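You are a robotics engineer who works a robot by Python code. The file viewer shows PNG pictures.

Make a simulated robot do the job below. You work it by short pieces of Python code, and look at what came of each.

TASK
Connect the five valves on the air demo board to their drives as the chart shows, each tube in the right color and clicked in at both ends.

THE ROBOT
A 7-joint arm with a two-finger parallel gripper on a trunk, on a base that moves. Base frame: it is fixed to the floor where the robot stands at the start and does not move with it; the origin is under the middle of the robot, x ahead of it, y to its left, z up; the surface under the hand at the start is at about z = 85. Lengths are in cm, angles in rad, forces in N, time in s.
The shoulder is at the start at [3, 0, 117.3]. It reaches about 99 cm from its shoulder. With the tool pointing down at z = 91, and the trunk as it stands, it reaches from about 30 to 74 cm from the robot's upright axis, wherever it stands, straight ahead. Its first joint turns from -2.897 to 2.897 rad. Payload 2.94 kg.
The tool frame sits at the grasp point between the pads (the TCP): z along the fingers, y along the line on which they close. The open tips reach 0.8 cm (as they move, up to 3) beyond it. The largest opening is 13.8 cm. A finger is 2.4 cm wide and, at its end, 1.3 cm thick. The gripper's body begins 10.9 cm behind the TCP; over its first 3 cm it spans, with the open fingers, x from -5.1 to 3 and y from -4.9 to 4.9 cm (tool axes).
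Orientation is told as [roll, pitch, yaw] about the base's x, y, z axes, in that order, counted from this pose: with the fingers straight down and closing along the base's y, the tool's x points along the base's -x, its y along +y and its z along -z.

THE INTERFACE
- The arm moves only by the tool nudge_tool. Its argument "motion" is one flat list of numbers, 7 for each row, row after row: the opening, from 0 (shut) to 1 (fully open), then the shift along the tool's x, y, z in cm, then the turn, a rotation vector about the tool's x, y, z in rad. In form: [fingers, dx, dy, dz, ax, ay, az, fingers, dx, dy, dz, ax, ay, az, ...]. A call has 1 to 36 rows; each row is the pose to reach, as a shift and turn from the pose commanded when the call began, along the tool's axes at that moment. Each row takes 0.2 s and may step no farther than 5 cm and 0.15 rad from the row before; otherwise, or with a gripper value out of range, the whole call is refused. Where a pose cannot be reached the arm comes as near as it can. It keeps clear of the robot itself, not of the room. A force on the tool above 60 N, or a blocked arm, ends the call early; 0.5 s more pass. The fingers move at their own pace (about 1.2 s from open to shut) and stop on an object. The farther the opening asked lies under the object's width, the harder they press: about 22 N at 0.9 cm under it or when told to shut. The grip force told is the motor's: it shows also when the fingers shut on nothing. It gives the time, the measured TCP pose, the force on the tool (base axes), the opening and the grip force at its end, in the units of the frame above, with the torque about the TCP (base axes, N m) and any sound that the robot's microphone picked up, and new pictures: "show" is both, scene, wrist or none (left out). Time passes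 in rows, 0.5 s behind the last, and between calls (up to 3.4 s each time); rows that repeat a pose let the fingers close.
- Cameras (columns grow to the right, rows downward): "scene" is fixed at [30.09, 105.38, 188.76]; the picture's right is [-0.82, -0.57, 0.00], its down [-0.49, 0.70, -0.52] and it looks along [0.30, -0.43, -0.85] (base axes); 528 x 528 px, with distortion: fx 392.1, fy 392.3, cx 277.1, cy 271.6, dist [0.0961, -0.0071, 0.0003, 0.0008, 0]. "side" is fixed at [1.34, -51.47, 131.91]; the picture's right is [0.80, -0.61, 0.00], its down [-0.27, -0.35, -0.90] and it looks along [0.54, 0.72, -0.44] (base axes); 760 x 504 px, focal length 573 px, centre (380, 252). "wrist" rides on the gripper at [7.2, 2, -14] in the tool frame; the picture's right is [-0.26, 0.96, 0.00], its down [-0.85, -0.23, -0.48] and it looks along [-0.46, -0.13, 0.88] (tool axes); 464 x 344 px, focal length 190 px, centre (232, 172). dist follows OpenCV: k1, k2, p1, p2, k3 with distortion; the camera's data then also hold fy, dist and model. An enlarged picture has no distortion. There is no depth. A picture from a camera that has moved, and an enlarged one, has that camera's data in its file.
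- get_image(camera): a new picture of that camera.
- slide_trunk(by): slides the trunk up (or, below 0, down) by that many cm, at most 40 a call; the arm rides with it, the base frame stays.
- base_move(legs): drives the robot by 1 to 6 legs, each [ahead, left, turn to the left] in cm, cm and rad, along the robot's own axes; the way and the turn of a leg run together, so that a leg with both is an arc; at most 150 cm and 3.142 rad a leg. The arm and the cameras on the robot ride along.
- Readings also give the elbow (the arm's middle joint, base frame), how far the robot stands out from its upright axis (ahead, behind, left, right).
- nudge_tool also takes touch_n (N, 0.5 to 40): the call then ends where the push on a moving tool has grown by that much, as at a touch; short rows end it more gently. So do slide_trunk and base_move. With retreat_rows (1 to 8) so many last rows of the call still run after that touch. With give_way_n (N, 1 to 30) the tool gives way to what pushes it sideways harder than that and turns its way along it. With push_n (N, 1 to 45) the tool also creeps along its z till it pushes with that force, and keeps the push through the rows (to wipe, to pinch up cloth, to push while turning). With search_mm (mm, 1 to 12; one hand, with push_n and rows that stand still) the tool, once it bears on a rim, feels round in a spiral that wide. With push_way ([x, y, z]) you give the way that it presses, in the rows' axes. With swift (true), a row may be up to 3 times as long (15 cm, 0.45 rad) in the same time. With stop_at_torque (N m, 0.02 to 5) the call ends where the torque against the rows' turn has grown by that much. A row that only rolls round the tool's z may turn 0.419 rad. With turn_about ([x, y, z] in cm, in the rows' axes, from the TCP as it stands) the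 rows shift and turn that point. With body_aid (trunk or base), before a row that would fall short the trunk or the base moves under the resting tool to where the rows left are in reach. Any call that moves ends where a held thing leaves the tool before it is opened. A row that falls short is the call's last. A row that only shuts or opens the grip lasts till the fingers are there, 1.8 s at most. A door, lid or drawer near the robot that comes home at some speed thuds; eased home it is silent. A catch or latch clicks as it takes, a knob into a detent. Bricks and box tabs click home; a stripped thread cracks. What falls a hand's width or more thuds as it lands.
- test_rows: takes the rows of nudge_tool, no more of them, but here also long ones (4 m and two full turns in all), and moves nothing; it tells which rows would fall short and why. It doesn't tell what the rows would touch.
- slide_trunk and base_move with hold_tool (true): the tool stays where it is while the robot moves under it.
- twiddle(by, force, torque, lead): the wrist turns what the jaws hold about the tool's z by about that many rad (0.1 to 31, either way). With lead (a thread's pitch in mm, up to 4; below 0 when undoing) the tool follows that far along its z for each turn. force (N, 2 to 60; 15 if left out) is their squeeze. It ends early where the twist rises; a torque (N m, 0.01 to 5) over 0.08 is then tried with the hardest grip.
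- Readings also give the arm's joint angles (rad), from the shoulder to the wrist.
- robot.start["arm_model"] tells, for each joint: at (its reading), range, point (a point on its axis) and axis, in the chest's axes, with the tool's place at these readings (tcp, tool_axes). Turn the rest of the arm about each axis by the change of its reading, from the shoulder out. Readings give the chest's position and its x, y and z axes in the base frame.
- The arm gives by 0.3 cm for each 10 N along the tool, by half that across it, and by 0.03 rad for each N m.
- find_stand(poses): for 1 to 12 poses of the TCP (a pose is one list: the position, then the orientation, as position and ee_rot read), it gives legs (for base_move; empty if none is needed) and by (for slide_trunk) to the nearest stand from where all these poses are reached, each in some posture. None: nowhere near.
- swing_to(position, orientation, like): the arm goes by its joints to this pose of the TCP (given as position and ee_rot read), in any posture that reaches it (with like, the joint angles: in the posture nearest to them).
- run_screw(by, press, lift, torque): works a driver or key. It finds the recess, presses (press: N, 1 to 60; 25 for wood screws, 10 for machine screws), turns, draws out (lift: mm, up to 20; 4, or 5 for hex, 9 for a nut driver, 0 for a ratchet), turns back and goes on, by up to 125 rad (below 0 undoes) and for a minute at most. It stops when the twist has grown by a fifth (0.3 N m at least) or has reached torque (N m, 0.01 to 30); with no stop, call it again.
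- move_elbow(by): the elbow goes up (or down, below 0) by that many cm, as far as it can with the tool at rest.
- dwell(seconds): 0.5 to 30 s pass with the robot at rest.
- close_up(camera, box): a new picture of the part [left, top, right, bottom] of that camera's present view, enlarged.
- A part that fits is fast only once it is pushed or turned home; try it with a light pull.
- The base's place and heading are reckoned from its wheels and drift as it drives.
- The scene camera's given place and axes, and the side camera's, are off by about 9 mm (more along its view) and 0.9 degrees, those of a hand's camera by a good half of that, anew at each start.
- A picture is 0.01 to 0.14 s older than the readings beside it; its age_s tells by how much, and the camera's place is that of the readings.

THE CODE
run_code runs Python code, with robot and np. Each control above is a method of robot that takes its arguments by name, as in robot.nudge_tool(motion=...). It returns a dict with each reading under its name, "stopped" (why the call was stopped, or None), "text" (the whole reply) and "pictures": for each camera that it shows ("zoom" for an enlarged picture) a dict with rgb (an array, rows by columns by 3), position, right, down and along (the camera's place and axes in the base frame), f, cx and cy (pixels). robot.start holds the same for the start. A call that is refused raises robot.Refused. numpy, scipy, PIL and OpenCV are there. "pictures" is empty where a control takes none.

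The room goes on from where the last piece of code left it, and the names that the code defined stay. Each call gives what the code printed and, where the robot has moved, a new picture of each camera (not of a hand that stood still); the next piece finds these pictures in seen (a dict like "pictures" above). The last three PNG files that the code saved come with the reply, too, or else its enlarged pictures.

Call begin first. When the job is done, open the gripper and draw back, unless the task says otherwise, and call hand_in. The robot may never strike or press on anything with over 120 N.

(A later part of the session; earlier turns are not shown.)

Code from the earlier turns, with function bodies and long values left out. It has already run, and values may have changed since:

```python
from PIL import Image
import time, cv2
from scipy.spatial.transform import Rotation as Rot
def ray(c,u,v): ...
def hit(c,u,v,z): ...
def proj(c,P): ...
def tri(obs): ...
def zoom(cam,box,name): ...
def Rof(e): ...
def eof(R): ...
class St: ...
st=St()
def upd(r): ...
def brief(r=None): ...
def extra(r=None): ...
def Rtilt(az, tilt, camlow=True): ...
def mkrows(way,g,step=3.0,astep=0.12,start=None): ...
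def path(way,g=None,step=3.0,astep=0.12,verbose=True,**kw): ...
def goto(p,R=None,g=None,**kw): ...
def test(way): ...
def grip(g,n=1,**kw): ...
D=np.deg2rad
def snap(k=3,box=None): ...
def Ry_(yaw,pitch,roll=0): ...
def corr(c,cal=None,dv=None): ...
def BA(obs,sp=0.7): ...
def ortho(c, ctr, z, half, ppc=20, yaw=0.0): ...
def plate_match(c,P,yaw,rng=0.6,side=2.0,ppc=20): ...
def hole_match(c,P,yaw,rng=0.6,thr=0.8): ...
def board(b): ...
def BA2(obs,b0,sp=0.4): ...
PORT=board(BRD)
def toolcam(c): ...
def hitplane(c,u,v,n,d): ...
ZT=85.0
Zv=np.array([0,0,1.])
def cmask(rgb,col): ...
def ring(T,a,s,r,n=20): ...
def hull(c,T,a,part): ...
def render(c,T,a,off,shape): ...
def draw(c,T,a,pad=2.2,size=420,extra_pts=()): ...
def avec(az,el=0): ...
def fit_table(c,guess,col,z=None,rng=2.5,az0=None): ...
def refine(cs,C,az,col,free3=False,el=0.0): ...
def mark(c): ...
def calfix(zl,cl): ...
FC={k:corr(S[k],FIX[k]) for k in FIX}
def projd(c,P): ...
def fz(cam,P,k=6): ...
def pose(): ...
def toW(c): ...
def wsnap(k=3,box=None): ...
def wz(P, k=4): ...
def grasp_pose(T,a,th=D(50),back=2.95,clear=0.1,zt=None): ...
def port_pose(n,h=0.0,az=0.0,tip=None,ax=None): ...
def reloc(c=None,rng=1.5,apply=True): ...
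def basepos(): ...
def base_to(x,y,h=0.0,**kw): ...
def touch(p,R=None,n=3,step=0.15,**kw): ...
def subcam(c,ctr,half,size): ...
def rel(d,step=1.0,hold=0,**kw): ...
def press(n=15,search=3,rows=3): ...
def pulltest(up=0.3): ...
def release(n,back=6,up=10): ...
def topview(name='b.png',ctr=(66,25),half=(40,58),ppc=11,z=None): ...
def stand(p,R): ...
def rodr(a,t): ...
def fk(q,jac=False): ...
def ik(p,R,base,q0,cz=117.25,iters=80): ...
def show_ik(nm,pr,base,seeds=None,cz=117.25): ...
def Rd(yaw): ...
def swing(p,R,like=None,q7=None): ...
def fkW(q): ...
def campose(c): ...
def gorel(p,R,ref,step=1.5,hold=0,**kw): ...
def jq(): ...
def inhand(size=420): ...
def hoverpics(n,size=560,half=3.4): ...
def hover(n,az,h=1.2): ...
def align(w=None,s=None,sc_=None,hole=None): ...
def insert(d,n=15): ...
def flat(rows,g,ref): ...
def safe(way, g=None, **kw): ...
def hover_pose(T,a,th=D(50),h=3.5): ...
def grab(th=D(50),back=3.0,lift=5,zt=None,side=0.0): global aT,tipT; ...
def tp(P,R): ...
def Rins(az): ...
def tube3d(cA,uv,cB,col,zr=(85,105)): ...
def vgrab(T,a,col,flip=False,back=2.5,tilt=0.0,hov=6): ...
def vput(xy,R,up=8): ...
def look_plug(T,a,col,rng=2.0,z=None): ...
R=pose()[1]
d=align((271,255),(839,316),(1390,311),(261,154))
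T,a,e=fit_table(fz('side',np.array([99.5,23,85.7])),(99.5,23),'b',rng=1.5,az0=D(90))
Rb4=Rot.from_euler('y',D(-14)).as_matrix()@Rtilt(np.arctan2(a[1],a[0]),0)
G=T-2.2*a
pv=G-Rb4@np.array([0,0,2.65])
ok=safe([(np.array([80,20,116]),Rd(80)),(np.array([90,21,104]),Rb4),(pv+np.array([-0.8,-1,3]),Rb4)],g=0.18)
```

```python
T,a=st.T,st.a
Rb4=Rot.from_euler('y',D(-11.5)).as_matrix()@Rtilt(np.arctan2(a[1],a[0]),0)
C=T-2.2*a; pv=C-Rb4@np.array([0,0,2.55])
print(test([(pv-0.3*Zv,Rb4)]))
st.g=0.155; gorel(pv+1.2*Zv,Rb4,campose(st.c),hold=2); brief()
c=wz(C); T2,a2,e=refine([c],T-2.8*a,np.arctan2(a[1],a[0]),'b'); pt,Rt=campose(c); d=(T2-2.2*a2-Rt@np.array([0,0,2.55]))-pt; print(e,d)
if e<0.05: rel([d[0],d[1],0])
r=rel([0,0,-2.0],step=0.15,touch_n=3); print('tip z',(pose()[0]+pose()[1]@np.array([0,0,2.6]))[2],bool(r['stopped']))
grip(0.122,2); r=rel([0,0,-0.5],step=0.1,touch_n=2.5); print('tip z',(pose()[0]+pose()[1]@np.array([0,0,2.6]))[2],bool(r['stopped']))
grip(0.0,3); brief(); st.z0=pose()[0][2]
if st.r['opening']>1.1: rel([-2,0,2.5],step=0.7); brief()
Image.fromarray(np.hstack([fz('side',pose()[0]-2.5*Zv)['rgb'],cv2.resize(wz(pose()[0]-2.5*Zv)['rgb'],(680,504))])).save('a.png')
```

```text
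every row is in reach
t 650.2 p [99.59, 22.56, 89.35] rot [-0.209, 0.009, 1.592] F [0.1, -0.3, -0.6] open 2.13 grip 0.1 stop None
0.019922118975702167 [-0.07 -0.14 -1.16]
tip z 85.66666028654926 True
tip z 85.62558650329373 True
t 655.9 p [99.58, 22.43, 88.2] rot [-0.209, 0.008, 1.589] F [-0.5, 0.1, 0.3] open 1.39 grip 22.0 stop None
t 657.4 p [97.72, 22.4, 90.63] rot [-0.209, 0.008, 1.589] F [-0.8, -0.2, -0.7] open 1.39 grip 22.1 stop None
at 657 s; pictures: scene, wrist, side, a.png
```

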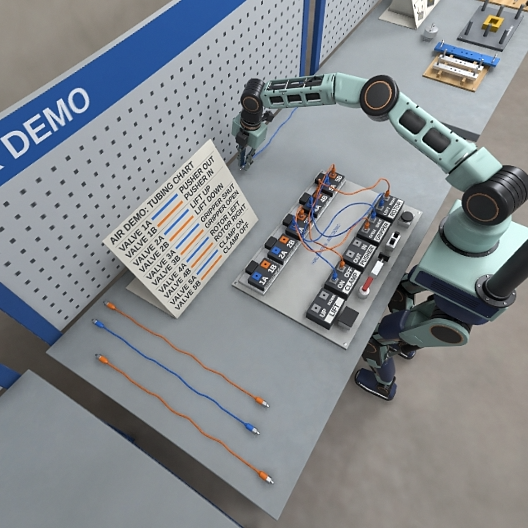

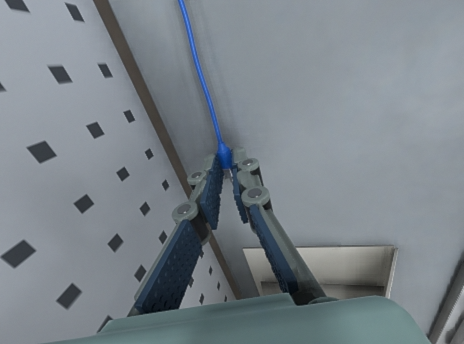

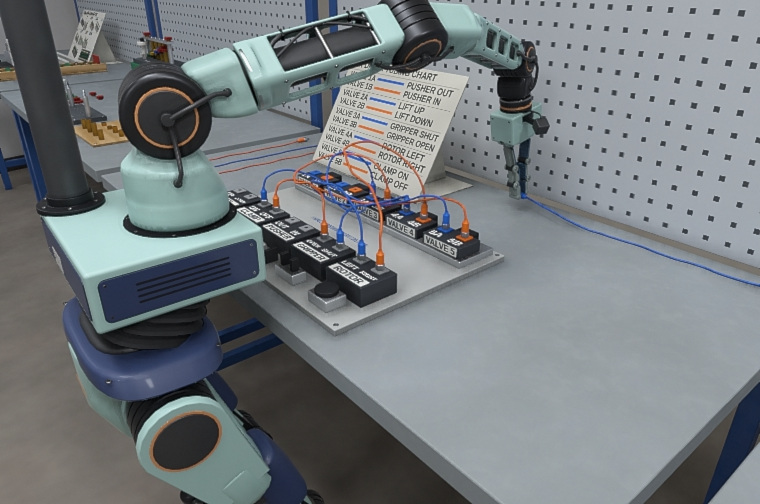

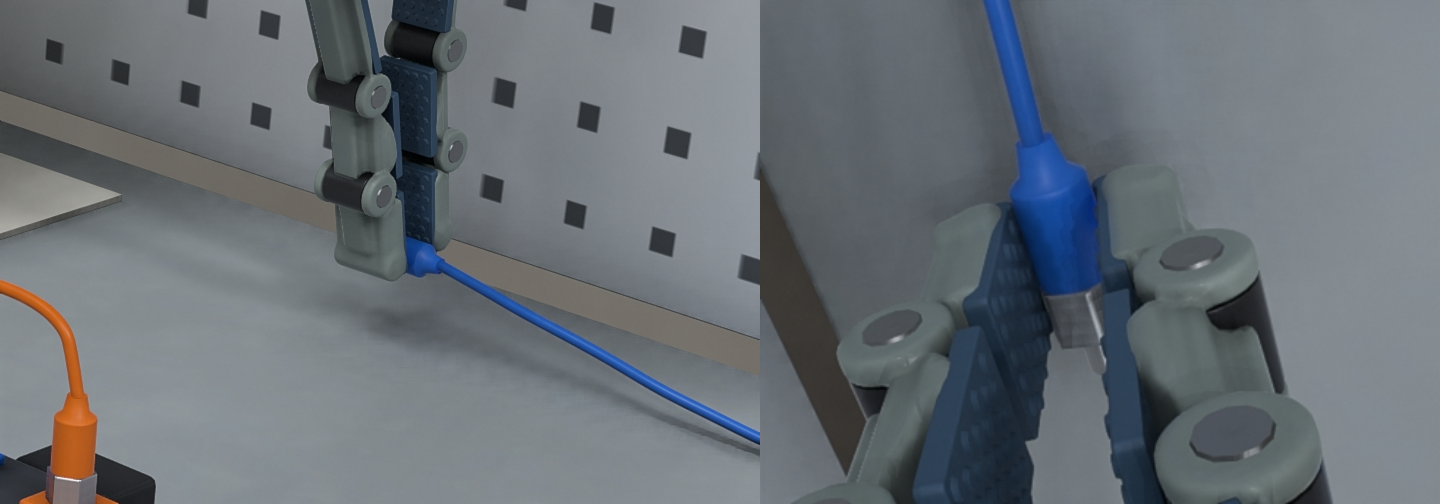

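```python
Rp=Rd(100)
ok=safe([(np.array([88,22,91]),Rd(100)),(np.array([81.5,27,90.5]),Rp)],step=1.5)
if ok:
    st.z0=88.0; vput((81.5,27),Rp)
    T,a,e=fit_table(fz('scene',np.array([81.5,26.5,85.7])),(81.5,26.5),'b',rng=2,az0=D(100)); print(T,a,e); B4=(T,a)
    safe([(np.array([78,24,118]),Rd(80)),(np.array([72,34,120]),Rd(10))])
    base_to(8,72,0,hold_tool=False); jq()
    safe([(np.array([58,62,116]),Rtilt(D(175),D(12),False))]); c=reloc()
    topview(ctr=(66,35),half=(40,72),ppc=10)
```

```text
t 661.1 p [82.04, 25.76, 90.49] rot [0.001, -0.001, 1.73] F [-0.6, -0.5, 0.5] open 1.39 grip 21.9 stop None
t 661.9 p [82.05, 26.09, 88.63] rot [-0.001, 0.004, 1.733] F [0.6, 0.2, -0.4] open 1.39 grip 22.1 stop None
t 665.1 p [81.9, 25.87, 96.42] rot [-0.003, 0.004, 1.733] F [-1.4, -0.2, 0.6] open 2.62 grip 0.0 stop None
[80.7  29.12 85.66] [-0.23  0.97  0.  ] 0.04969911972276926
t 669.8 p [72.55, 32.91, 119.9] rot [0.0, 0.004, 0.155] F [0.0, 0.3, 0.6] open 2.62 grip 0.0 stop None
base [ 8.28 71.45 -0.  ] None
   > stops so far: 2
   q [0.332, 0.422, 0.791, 1.412, -0.297, 1.435, 0.29] elbow [28.87, 68.05, 148.73]
t 676.8 p [58.85, 61.16, 115.78] rot [0.003, 0.206, -0.102] F [0.1, -0.4, 1.0] open 2.62 grip 0.1 stop None
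reloc 5 shift [0.18 0.75] yaw 0.0020 res 0.024
at 677 s; pictures: scene, wrist, side, b.png
```

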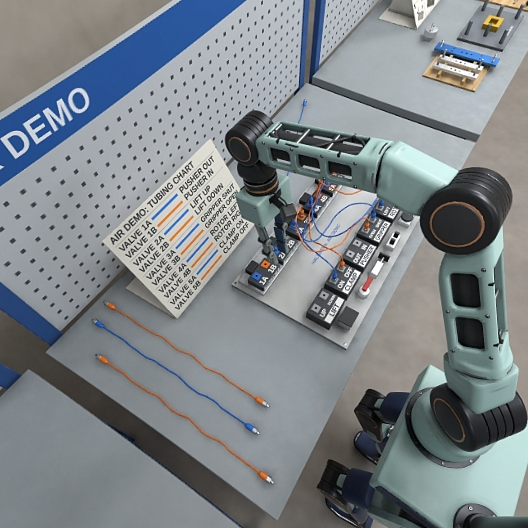

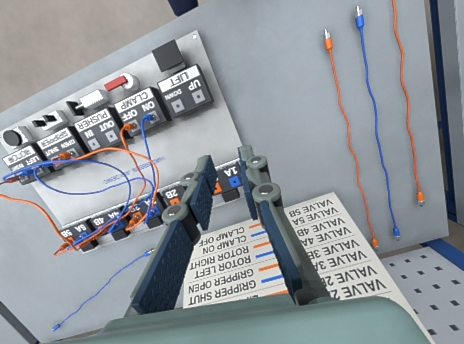

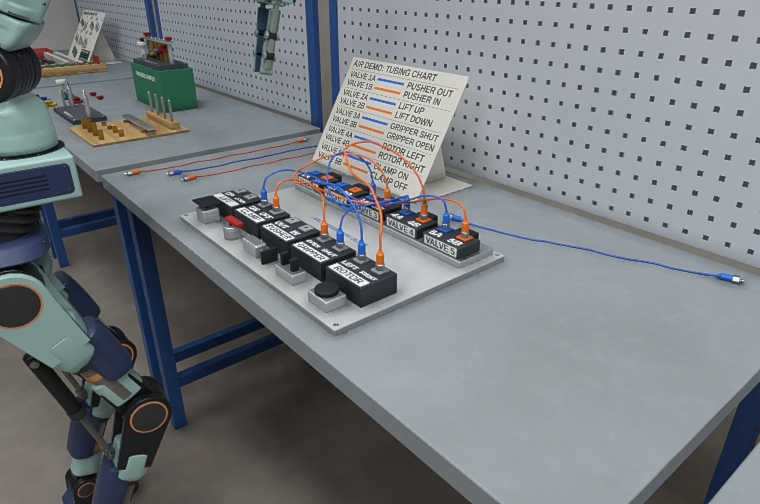

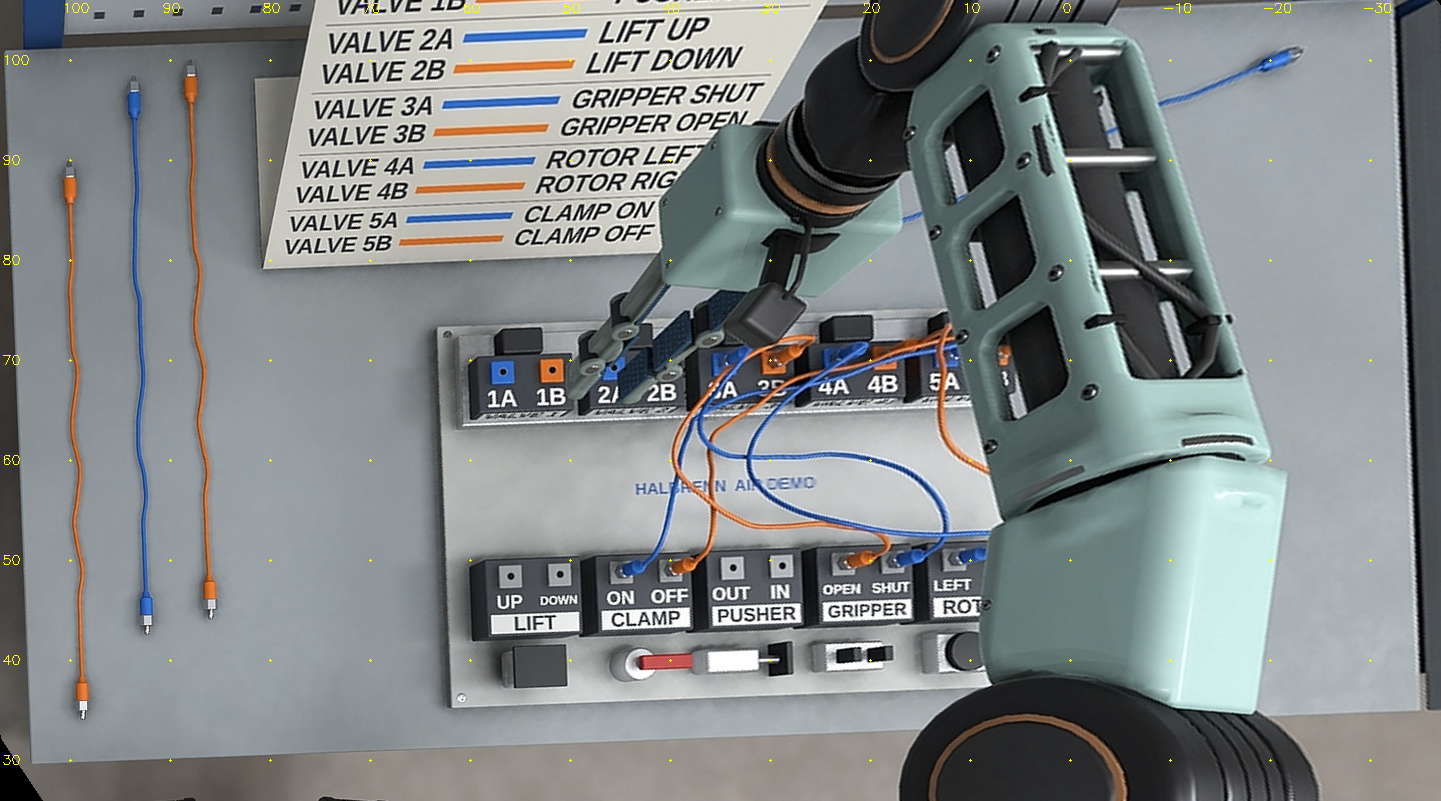

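```python
T,a,e=fit_table(fz('scene',np.array([47,86,85.7])),(47,86),'o',rng=1.5,az0=D(180)); print(T,a,e)
TH=D(54); aT=np.array([np.cos(TH),0,np.sin(TH)]); ph,Rh=hover_pose(T,a,TH)
show_ik('pick',(ph,Rh),basepos()); show_ik('DOWN',port_pose('DOWN',0,0),basepos())
ok=safe([(np.array([54,84,108]),Rtilt(D(180),D(30),False)),(ph+8*Zv,Rh),(ph,Rh)],g=0.18); jq()
if ok:
    look_plug(T,a,'o')
    if st.fit<0.03: ok=grab(TH)
if ok:
    R=pose()[1]
    ok=safe([tp([28,83,91],R)],step=2); jq()
```

```text
[44.07 85.99 85.66] [-1.   -0.03  0.  ] 0.007591176566813766
pick (np.float64(8.408456320238724), np.float64(72.12867145009095), np.float64(0.0010482827101230344)) err 0.0 margin 0.28 [-0.14  1.17  0.2   1.17  0.04  1.73  0.26] elbow [ 45.39  77.56 128.38]
DOWN (np.float64(8.408456320238724), np.float64(72.12867145009095), np.float64(0.0010482827101230344)) err 0.9 margin 0.00 [-0.03  0.51 -0.88  2.57  1.96  0.83 -2.55] elbow [ 30.93  70.09 147.63]
t 681.3 p [50.72, 85.29, 91.16] rot [-0.003, 0.945, 0.016] F [-0.9, -1.3, -0.7] open 2.42 grip 0.1 stop None
   q [0.056, 1.236, 0.565, 1.164, -0.22, 1.761, 0.461] elbow [47.14, 70.87, 125.93]
plug [44.2  85.99 85.66] az -178.0 fit 0.0051
second look [44.28 86.02 85.66] fit 0.0053 to go [-0.04  0.01 -1.24]
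touch corner z 85.09
opening 1.27 F [-0.09, 0.02, 0.0]
t 686.8 p [50.03, 84.91, 92.74] rot [-0.004, 0.942, 0.013] F [-0.5, 0.3, -0.1] open 1.27 grip 22.1 stop None
t 689.2 p [33.64, 82.12, 92.75] rot [-0.004, 0.942, 0.013] F [-1.1, -0.1, -0.2] open 1.27 grip 21.5 stop None
   q [0.255, 0.927, 0.635, 1.95, -0.194, 1.33, 0.525] elbow [41.89, 65.31, 136.43]
at 689 s; pictures: scene, wrist, side, a.png
```

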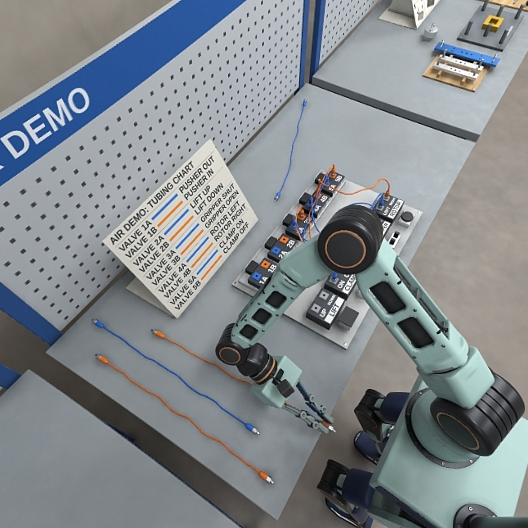

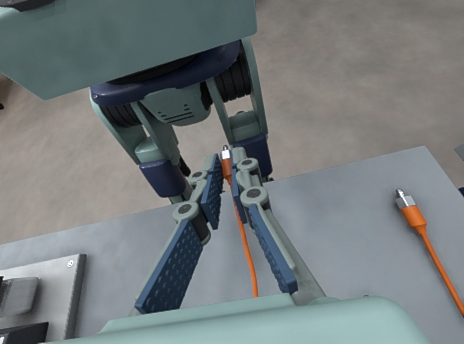

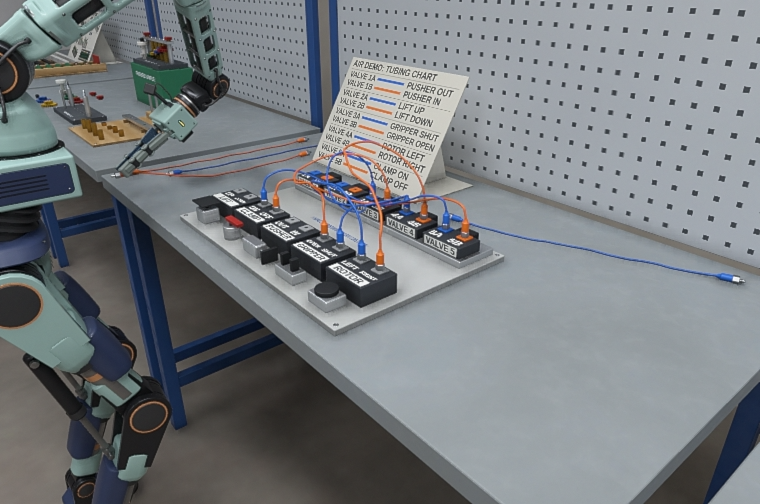

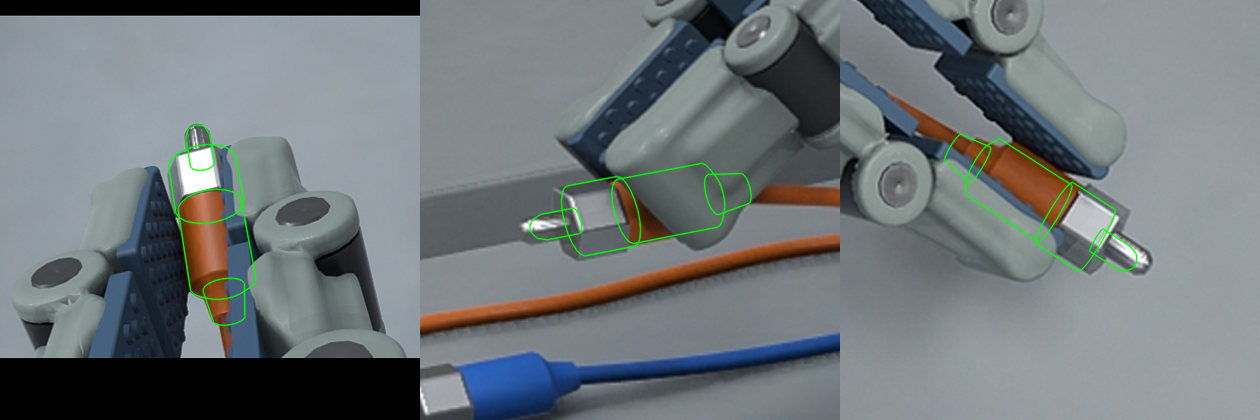

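```python
R3=Rtilt(D(215),D(40),False)
ok=safe([tp([32,66,96],Rtilt(D(200),D(50),False)),tp([39,47,102],R3),tp([45,54,102],Rtilt(D(195),D(15),False))],step=2.5); jq()
if ok:
    base_to(-2,76,0,hold_tool=True); c=reloc()
    ok=safe([tp([46,55,99],Rins(0)),port_pose('DOWN',3.5,0)],step=2.5); jq()
    if ok: hover('DOWN',0)
```

```text
t 695.3 p [47.93, 53.41, 106.22] rot [0.003, 0.26, 0.244] F [-1.0, -0.8, -0.6] open 1.27 grip 21.9 stop None
   q [0.895, 0.403, 0.665, 1.85, -0.391, 1.236, -0.318] elbow [24.02, 59.48, 148.8]
base [-2.23 76.07  0.  ] None
   > stops so far: 2
reloc 5 shift [-0.32  0.08] yaw 0.0023 res 0.027
t 702.0 p [46.71, 52.01, 98.33] rot [-0.004, -0.627, -0.016] F [-0.6, -0.2, -1.1] open 1.27 grip 22.4 stop None
   q [1.382, 0.538, 0.841, 2.234, -0.017, 0.028, -0.696] elbow [7.99, 55.68, 146.82]
t 703.3 p [46.63, 52.23, 95.95] rot [0.001, -0.631, -0.02] F [-0.2, -0.1, 0.1] open 1.27 grip 21.8 stop None
   q [1.353, 0.599, 0.796, 2.248, -0.04, -0.042, -0.71] elbow [8.64, 54.17, 145.2]
marks tip [array([269., 248.]), array([838., 317.]), array([1405.,  298.])] cone [array([322., 556.]), array([802., -17.]), array([1445.,  130.])] hole [256. 147.] tip off [-0.1  -0.05  1.33]
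at 703 s; pictures: scene, wrist, side, a.png
```

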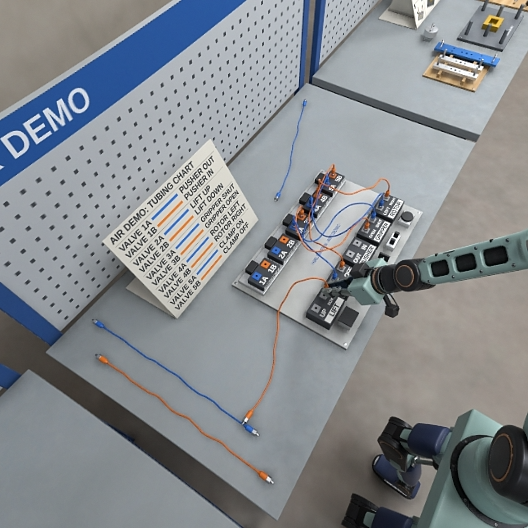

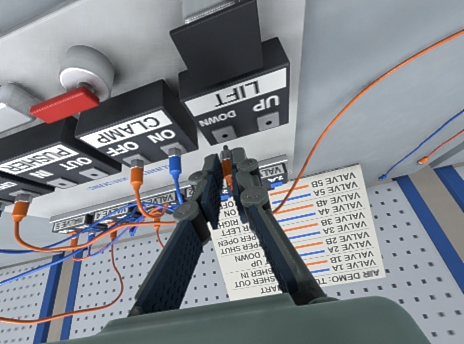

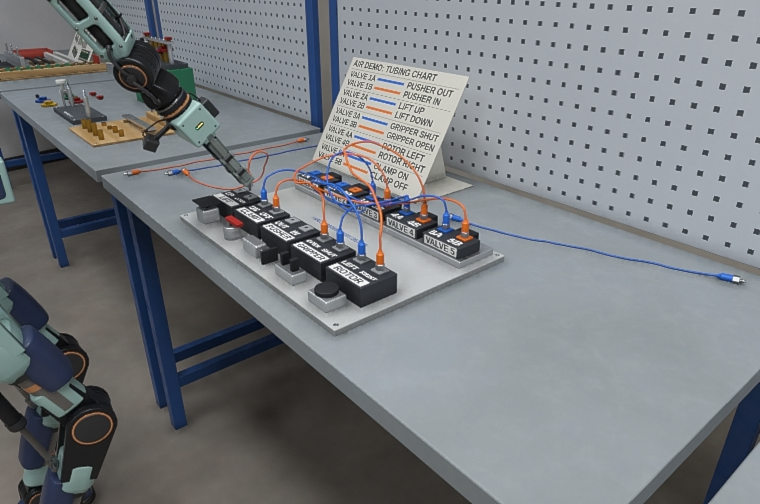

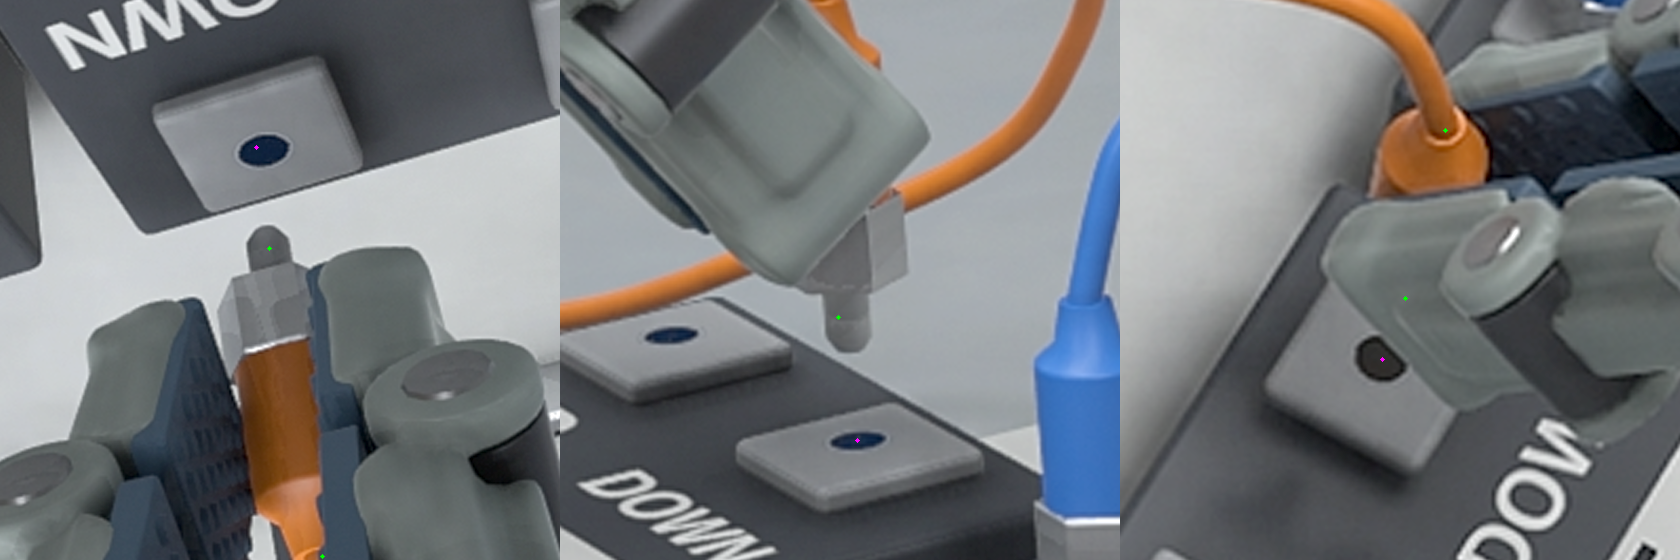

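```python
d=align((269,246),(848,330),None,(263,150))
if insert(d):
    release('DOWN',back=5,up=10); jq()
    topview(ctr=(62,72),half=(36,40),ppc=14)
```

```text
cam shift [-0.04 -0.07 -0.04] tip centre - port [-0.03 -0.14  1.43] vs prior [ 0.11 -0.02 -0.11]
t 708.6 p [46.57, 52.2, 93.62] rot [-0.002, -0.681, -0.009] F [-4.1, 1.1, 3.4] open 1.27 grip 21.8 stop stopped in row 3: it sank and bears again, or is held from two sides; the commanded pose is now the measured one
   > mean force: [-1.17, 0.63, 6.76]
   > joints allow a turn about the tool's z of: [5.76, -3.491]
   > the tool went since the first touch: [-0.08, 0.02, -0.77]
   > heard: snap
   > stops so far: 2
   > stopped in row 3: it sank and bears again, or is held from two sides; the commanded pose is now the measured one
moved [-0.09  0.02 -1.33]
pull: start [-3.25, -0.03, 2.41] Fz [-0.2, -3.2] rise 0.01
   > mean force: [-0.23, -0.05, -3.18]
   > joints allow a turn about the tool's z of: [5.76, -3.491]
   > stops so far: 2
t 714.5 p [43.38, 52.33, 107.94] rot [-0.003, -0.678, -0.011] F [0.1, -0.3, -0.9] open 2.35 grip 0.1 stop None
   q [1.97, 0.428, 1.414, 2.286, -0.049, 0.229, -0.651] elbow [-1.17, 59.94, 149.51]
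at 715 s; pictures: scene, wrist, side, b.png
```

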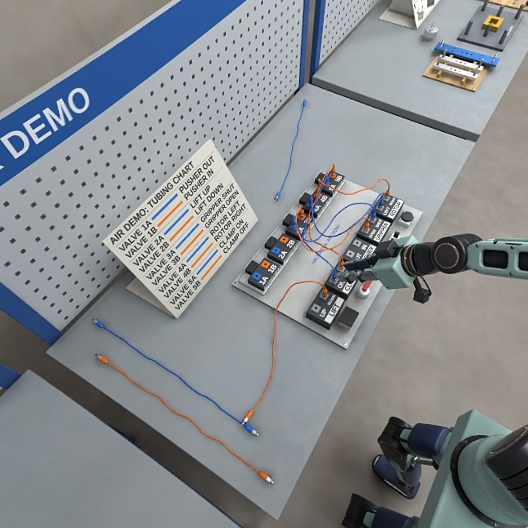

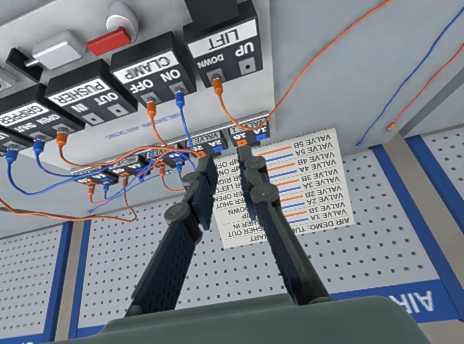

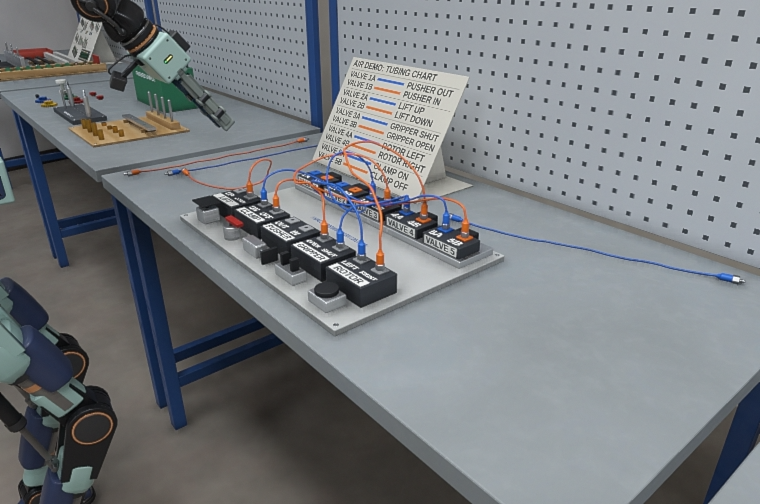

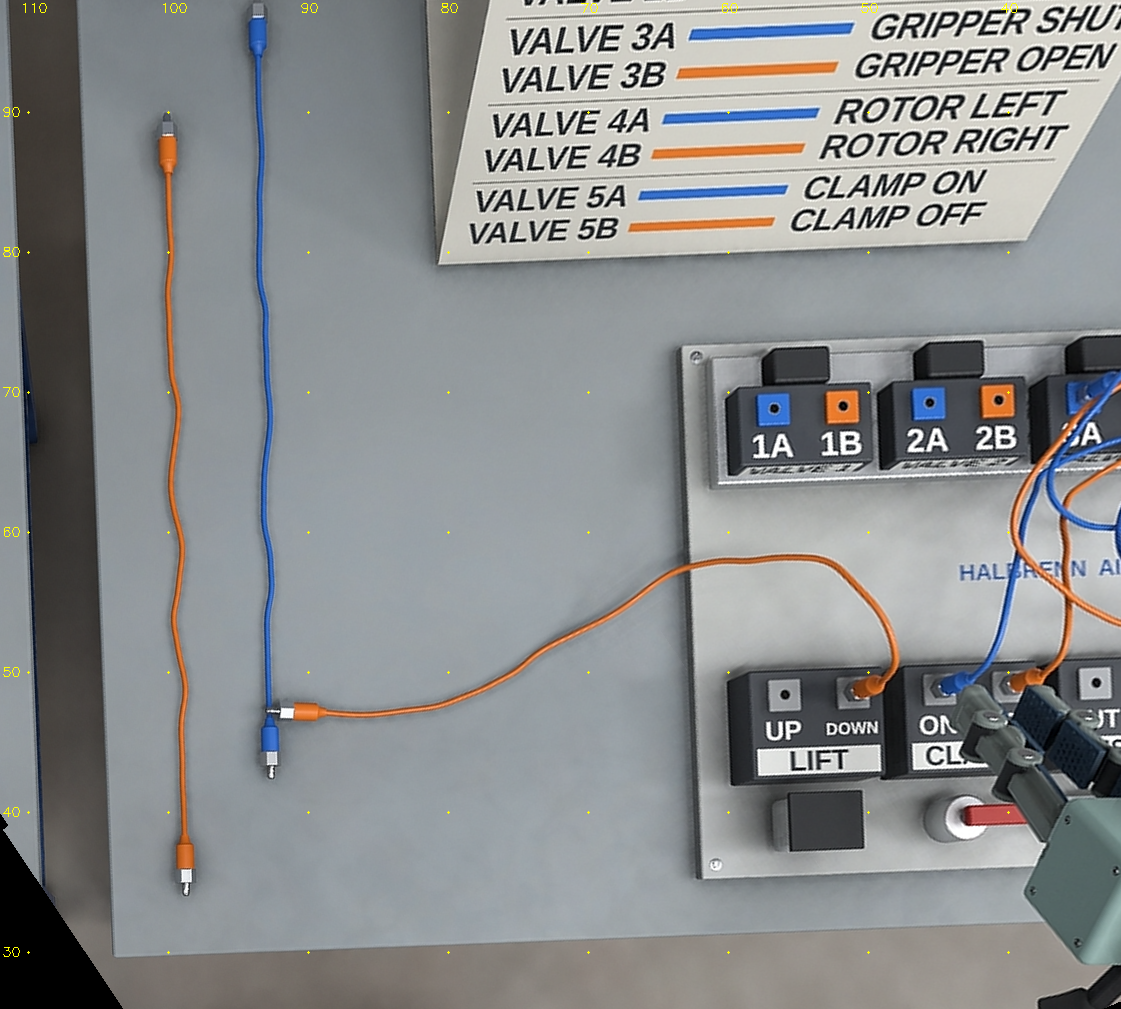

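```python
T,a,e=fit_table(fz('scene',np.array([47.1,90.3,85.7])),(47.1,90.3),'o',rng=1.5,az0=D(90)); print(T,a,e)
TH=D(52); aT=np.array([np.cos(TH),0,np.sin(TH)]); ph,Rh=hover_pose(T,a,TH)
show_ik('pick',(ph,Rh),basepos()); show_ik('2B',port_pose('2B',0,D(-115)),(14,66,0))
ok=safe([(np.array([50,62,112]),Rtilt(0,D(15))),(np.array([50,80,110]),Rd(-88)),(ph+9*Zv,Rh),(ph,Rh)],g=0.18); jq()
if ok:
    look_plug(T,a,'o')
    if st.fit<0.03: ok=grab(TH)
```

```text
[47.24 93.05 85.66] [0.03 1.   0.  ] 0.013151507295585937
pick (np.float64(-2.6296757323025437), np.float64(76.02496153665552), np.float64(0.004400683563471692)) err 0.0 margin 0.73 [0.69 0.99 0.61 1.84 0.58 0.74 0.85] elbow [ 26.    57.52 134.81]
2B (14, 66, 0) err 0.0 margin 0.95 [-0.41  1.11 -0.87  1.39  0.13  1.06  1.77] elbow [ 48.45  76.95 131.36]
t 722.2 p [49.21, 86.01, 91.02] rot [0.0, 0.907, -1.618] F [-0.5, -0.5, -0.5] open 2.49 grip 0.1 stop None
   q [0.838, 1.093, 0.82, 1.841, 0.269, 0.672, 1.094] elbow [25.17, 52.05, 131.42]
plug [47.1  93.27 85.66] az 90.0 fit 0.0088
second look [46.95 93.2  85.66] fit 0.0067 to go [-0.11  0.05 -1.25]
touch corner z 85.17
opening 1.27 F [0.16, -0.02, -0.02]
t 729.0 p [48.69, 87.49, 92.87] rot [0.005, 0.904, -1.588] F [0.3, 0.4, 0.6] open 1.27 grip 21.4 stop None
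at 729 s; pictures: scene, wrist, side, a.png
```

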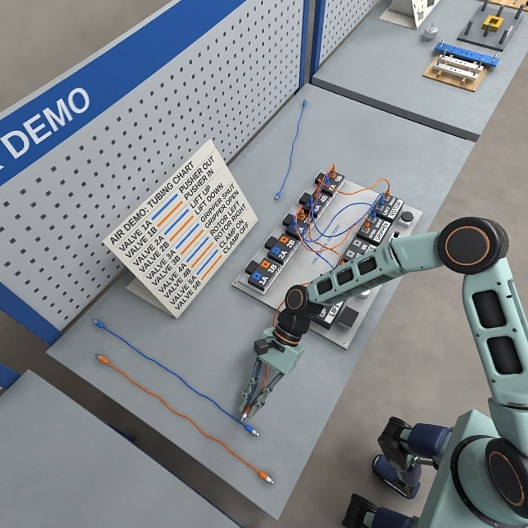

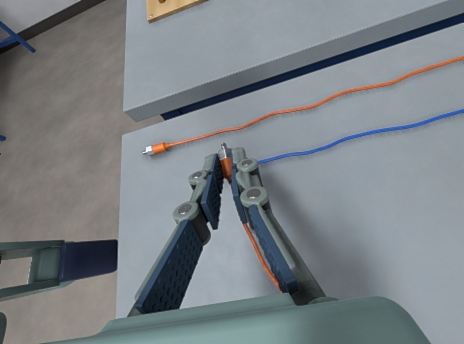

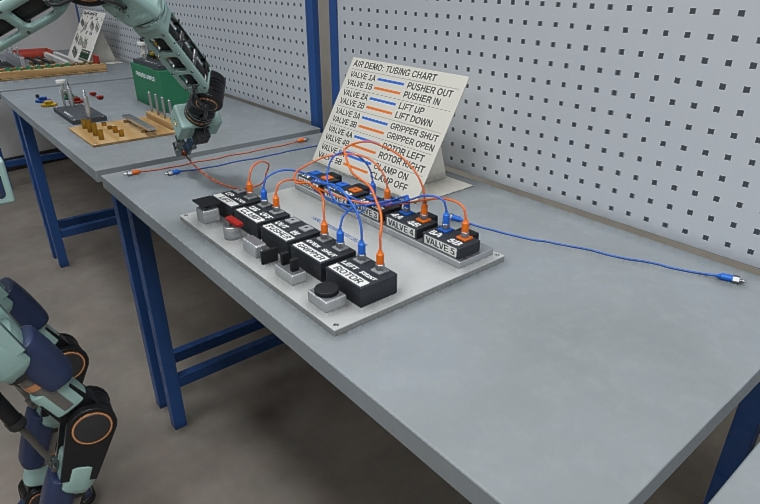

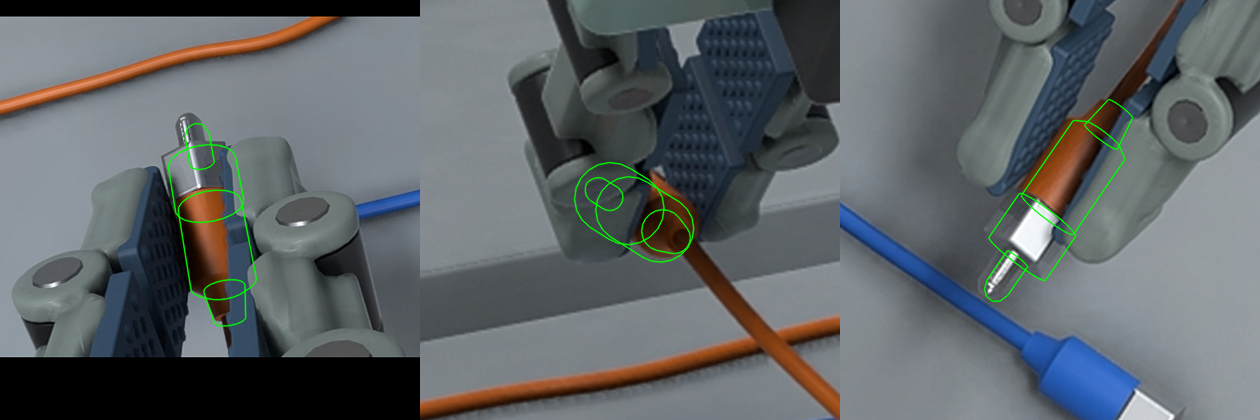

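```python
R=pose()[1]
ok=safe([tp([48,88,99],R),tp([56,70,108],Rd(-95))],step=2.5); jq()
if ok:
    base_to(13,64,0,hold_tool=True); jq(); c=reloc()
    ok=safe([tp([66,52,106],Rtilt(D(-110),D(25))),tp([69,46,98],Rins(-112)),port_pose('2B',3,D(-112))],step=2.5); jq()
    if ok: hover('2B',D(-112)); hoverpics('2B',half=4.2)
```

```text
t 732.7 p [57.19, 67.43, 112.77] rot [0.0, -0.006, -1.681] F [0.3, 0.4, -0.8] open 1.27 grip 21.2 stop None
   q [0.443, 0.578, 0.501, 1.316, -0.283, 1.318, 1.73] elbow [22.23, 66.93, 145.74]
base [12.46 64.18 -0.  ] None
   > stops so far: 2
   q [0.405, 0.131, 0.578, 1.923, -0.077, 1.114, 1.873] elbow [24.22, 61.9, 152.21]
reloc 4 shift [ 0.4  -0.51] yaw 0.0010 res 0.003
t 742.3 p [69.13, 44.13, 97.66] rot [0.002, -0.66, -1.977] F [-0.5, -0.1, -0.5] open 1.27 grip 21.6 stop None
   q [0.183, 0.866, 0.222, 1.388, -0.815, 1.307, 2.33] elbow [45.78, 58.02, 137.69]
t 743.6 p [68.63, 44.03, 95.72] rot [0.0, -0.66, -1.977] F [-0.4, -0.3, -0.1] open 1.27 grip 21.8 stop None
   q [0.182, 0.888, 0.209, 1.408, -0.822, 1.271, 2.353] elbow [46.37, 58.22, 137.62]
marks tip [array([264., 249.]), array([832., 333.]), array([1418.,  312.])] cone [array([319., 556.]), array([825.,   4.]), array([1427.,  103.])] hole [255. 145.] tip off [-0.21 -0.1   1.16]
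marks tip [array([267., 255.]), array([833., 323.]), array([1415.,  306.])] cone [array([311., 504.]), array([828.,  57.]), array([1422.,  137.])] hole [260. 170.] tip off [-0.21 -0.1   1.16]
at 744 s; pictures: scene, wrist, side, a.png
```

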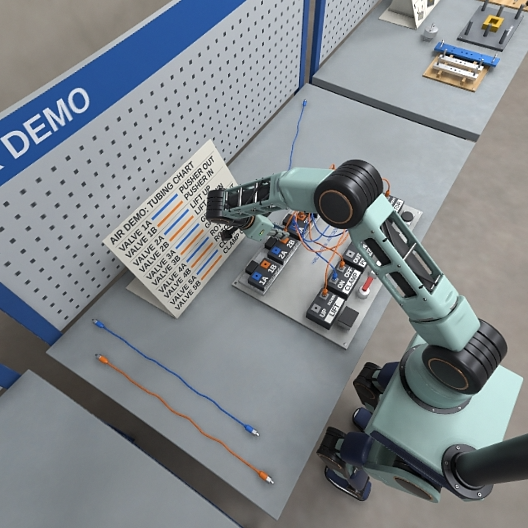

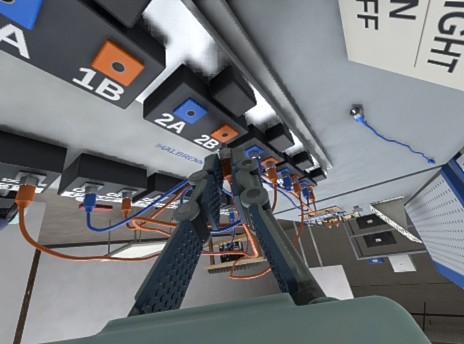

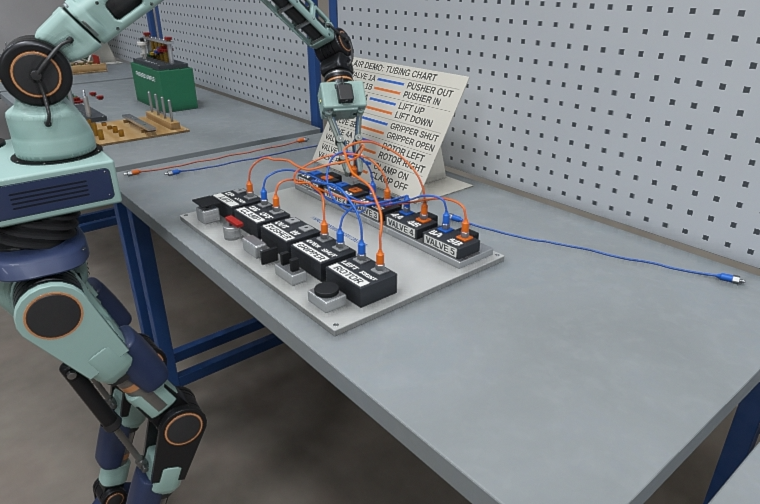

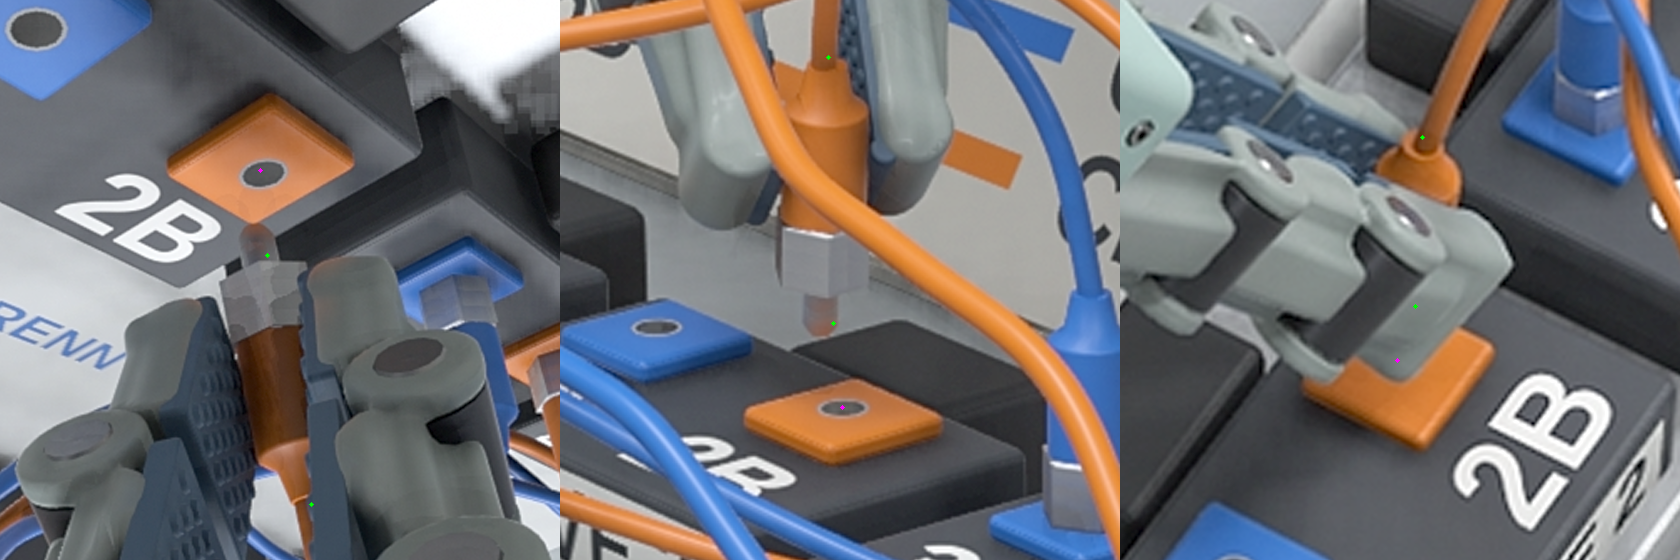

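```python
d=align((257,239),(820,320),None,(263,173))
Tc=PORT['2B']+np.array([0,0,0.55])-d
Ce,e=tri([(st.sc[1],825-560,65),(st.sc[2],1424-1120,147)]); ax=(Tc-Ce)/np.linalg.norm(Tc-Ce); print(Ce,e,'axis',ax,np.linalg.norm(Tc-Ce))
if np.hypot(ax[0],ax[1])<0.09 and insert(d):
    release('2B',back=6,up=8); jq()
    safe([(np.array([68,72,112]),Rd(-60)),(np.array([58,88,110]),Rtilt(D(180),D(20),False))]); jq()
    Image.fromarray(fz('side',np.array([58,45,95.]),3.5)['rgb']).save('a.png'); Image.fromarray(fz('scene',np.array([58,45,95.]),3.5)['rgb']).save('b.png')
```

```text
cam shift [-0.02  0.04 -0.04] tip centre - port [-0.14  0.3   1.31] vs prior [ 0.09  0.37 -0.06]
[67.34 43.54 95.68] [0.023, 0.023] axis [ 0.03  0.09 -1.  ] 4.084261464574785
at 744 s; pictures: none, as the robot has not moved
```

```python
pt,Rt=st.ref
aT=Rt.T@ax; aT/=np.linalg.norm(aT); tipT=Rt.T@(Tc+0.25*ax-pt-np.array([-0.02,0.04,-0.04])); print(tipT,aT)
Rn=Rot.from_rotvec(np.cross(ax,-Zv)*0.9).as_matrix()@Rt
gorel(PORT['2B']+1.0*Zv-Rn@tipT,Rn,(pt,Rt),hold=1); brief(); hoverpics('2B',half=4.2)
```

```text
[ 1.43 -0.06  4.38] [ 0.69 -0.01  0.73]
t 744.4 p [68.95, 44.0, 95.34] rot [0.014, -0.752, -1.983] F [-0.1, 0.6, -0.2] open 1.27 grip 22.0 stop None
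marks tip [array([276., 228.]), array([847., 329.]), array([1390.,  310.])] cone [array([328., 486.]), array([842.,  65.]), array([1398.,  141.])] hole [257. 164.] tip off [0.14 0.04 0.94]
at 744 s; pictures: scene, wrist, side, a.png
```

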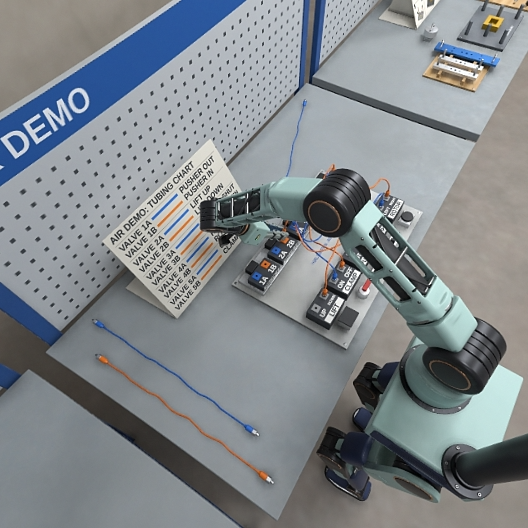

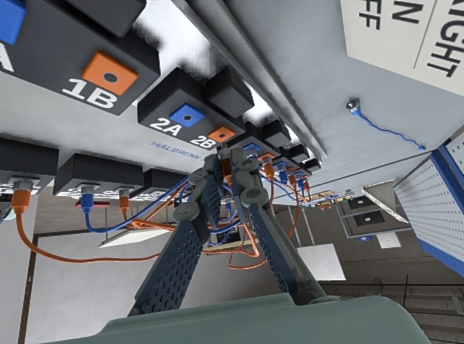

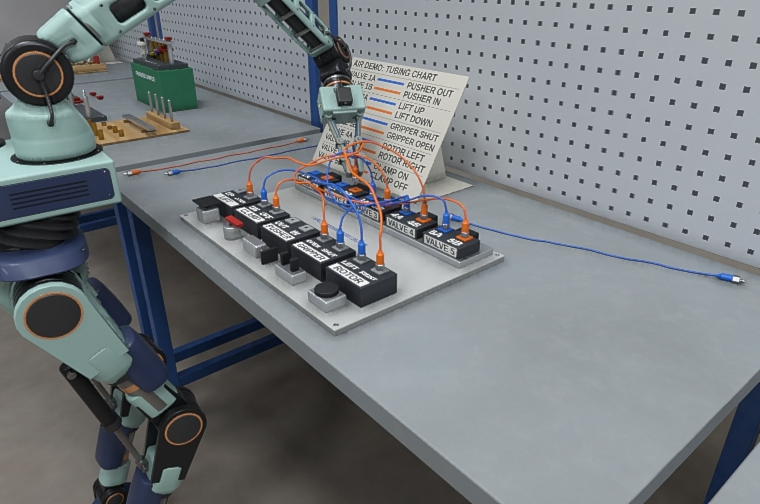

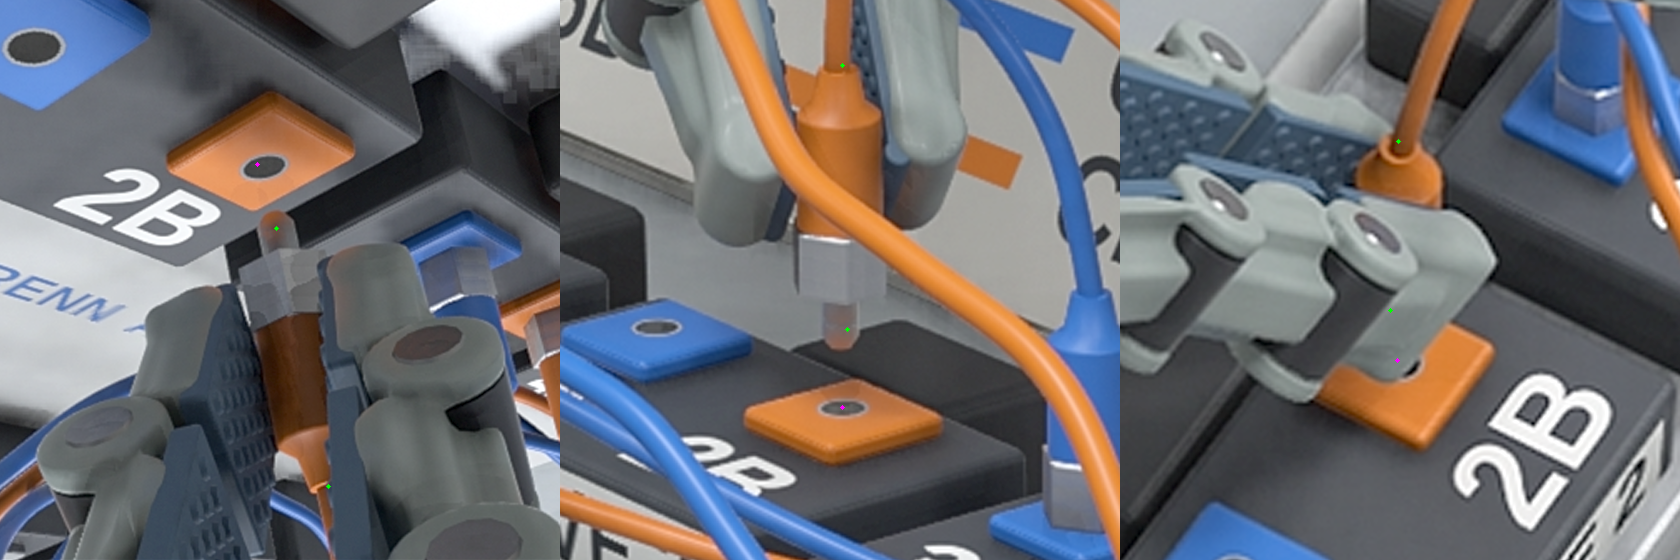

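```python
d=align((276,228),(841,332),None,(262,167))
if insert(d):
    release('2B',back=6,up=8); jq()
    safe([(np.array([68,72,112]),Rd(-60)),(np.array([60,88,110]),Rtilt(D(180),D(20),False))]); jq()
    Image.fromarray(fz('side',np.array([58,45,95.]),3.5)['rgb']).save('a.png'); Image.fromarray(wsnap(2)['rgb']).save('b.png')
```

```text
cam shift [-0.05  0.06 -0.05] tip centre - port [0.08 0.1  1.14] vs prior [-0.01  0.01  0.  ]
t 749.6 p [68.95, 44.11, 93.43] rot [0.008, -0.787, -1.985] F [-1.3, 1.9, 1.3] open 1.27 grip 22.4 stop stopped in row 3: it sank and bears again, or is held from two sides; the commanded pose is now the measured one
   > mean force: [-0.13, 1.1, 6.79]
   > joints allow a turn about the tool's z of: [1.571, -5.585]
   > the tool went since the first touch: [0.05, 0.08, -0.7]
   > heard: snap
   > stops so far: 2
   > stopped in row 3: it sank and bears again, or is held from two sides; the commanded pose is now the measured one
moved [ 0.07  0.32 -1.33]
pull: start [-1.51, 1.72, 2.29] Fz [0.6, -3.3] rise 0.01
   > mean force: [-0.79, 0.61, -3.32]
   > joints allow a turn about the tool's z of: [1.571, -5.585]
   > stops so far: 2
t 755.8 p [70.52, 47.92, 106.11] rot [0.008, -0.784, -1.984] F [-0.5, -0.1, 0.1] open 2.36 grip 0.0 stop None
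   q [0.045, 0.836, 0.182, 1.236, -0.806, 1.553, 2.283] elbow [45.85, 61.85, 138.6]
t 760.7 p [61.25, 86.94, 109.97] rot [0.001, 0.351, -0.019] F [0.3, -0.6, 0.7] open 2.36 grip 0.0 stop None
   q [0.063, 0.812, 0.899, 1.255, -0.372, 1.602, 0.777] elbow [44.44, 63.53, 140.31]
at 761 s; pictures: scene, wrist, side, a.png, b.png
```

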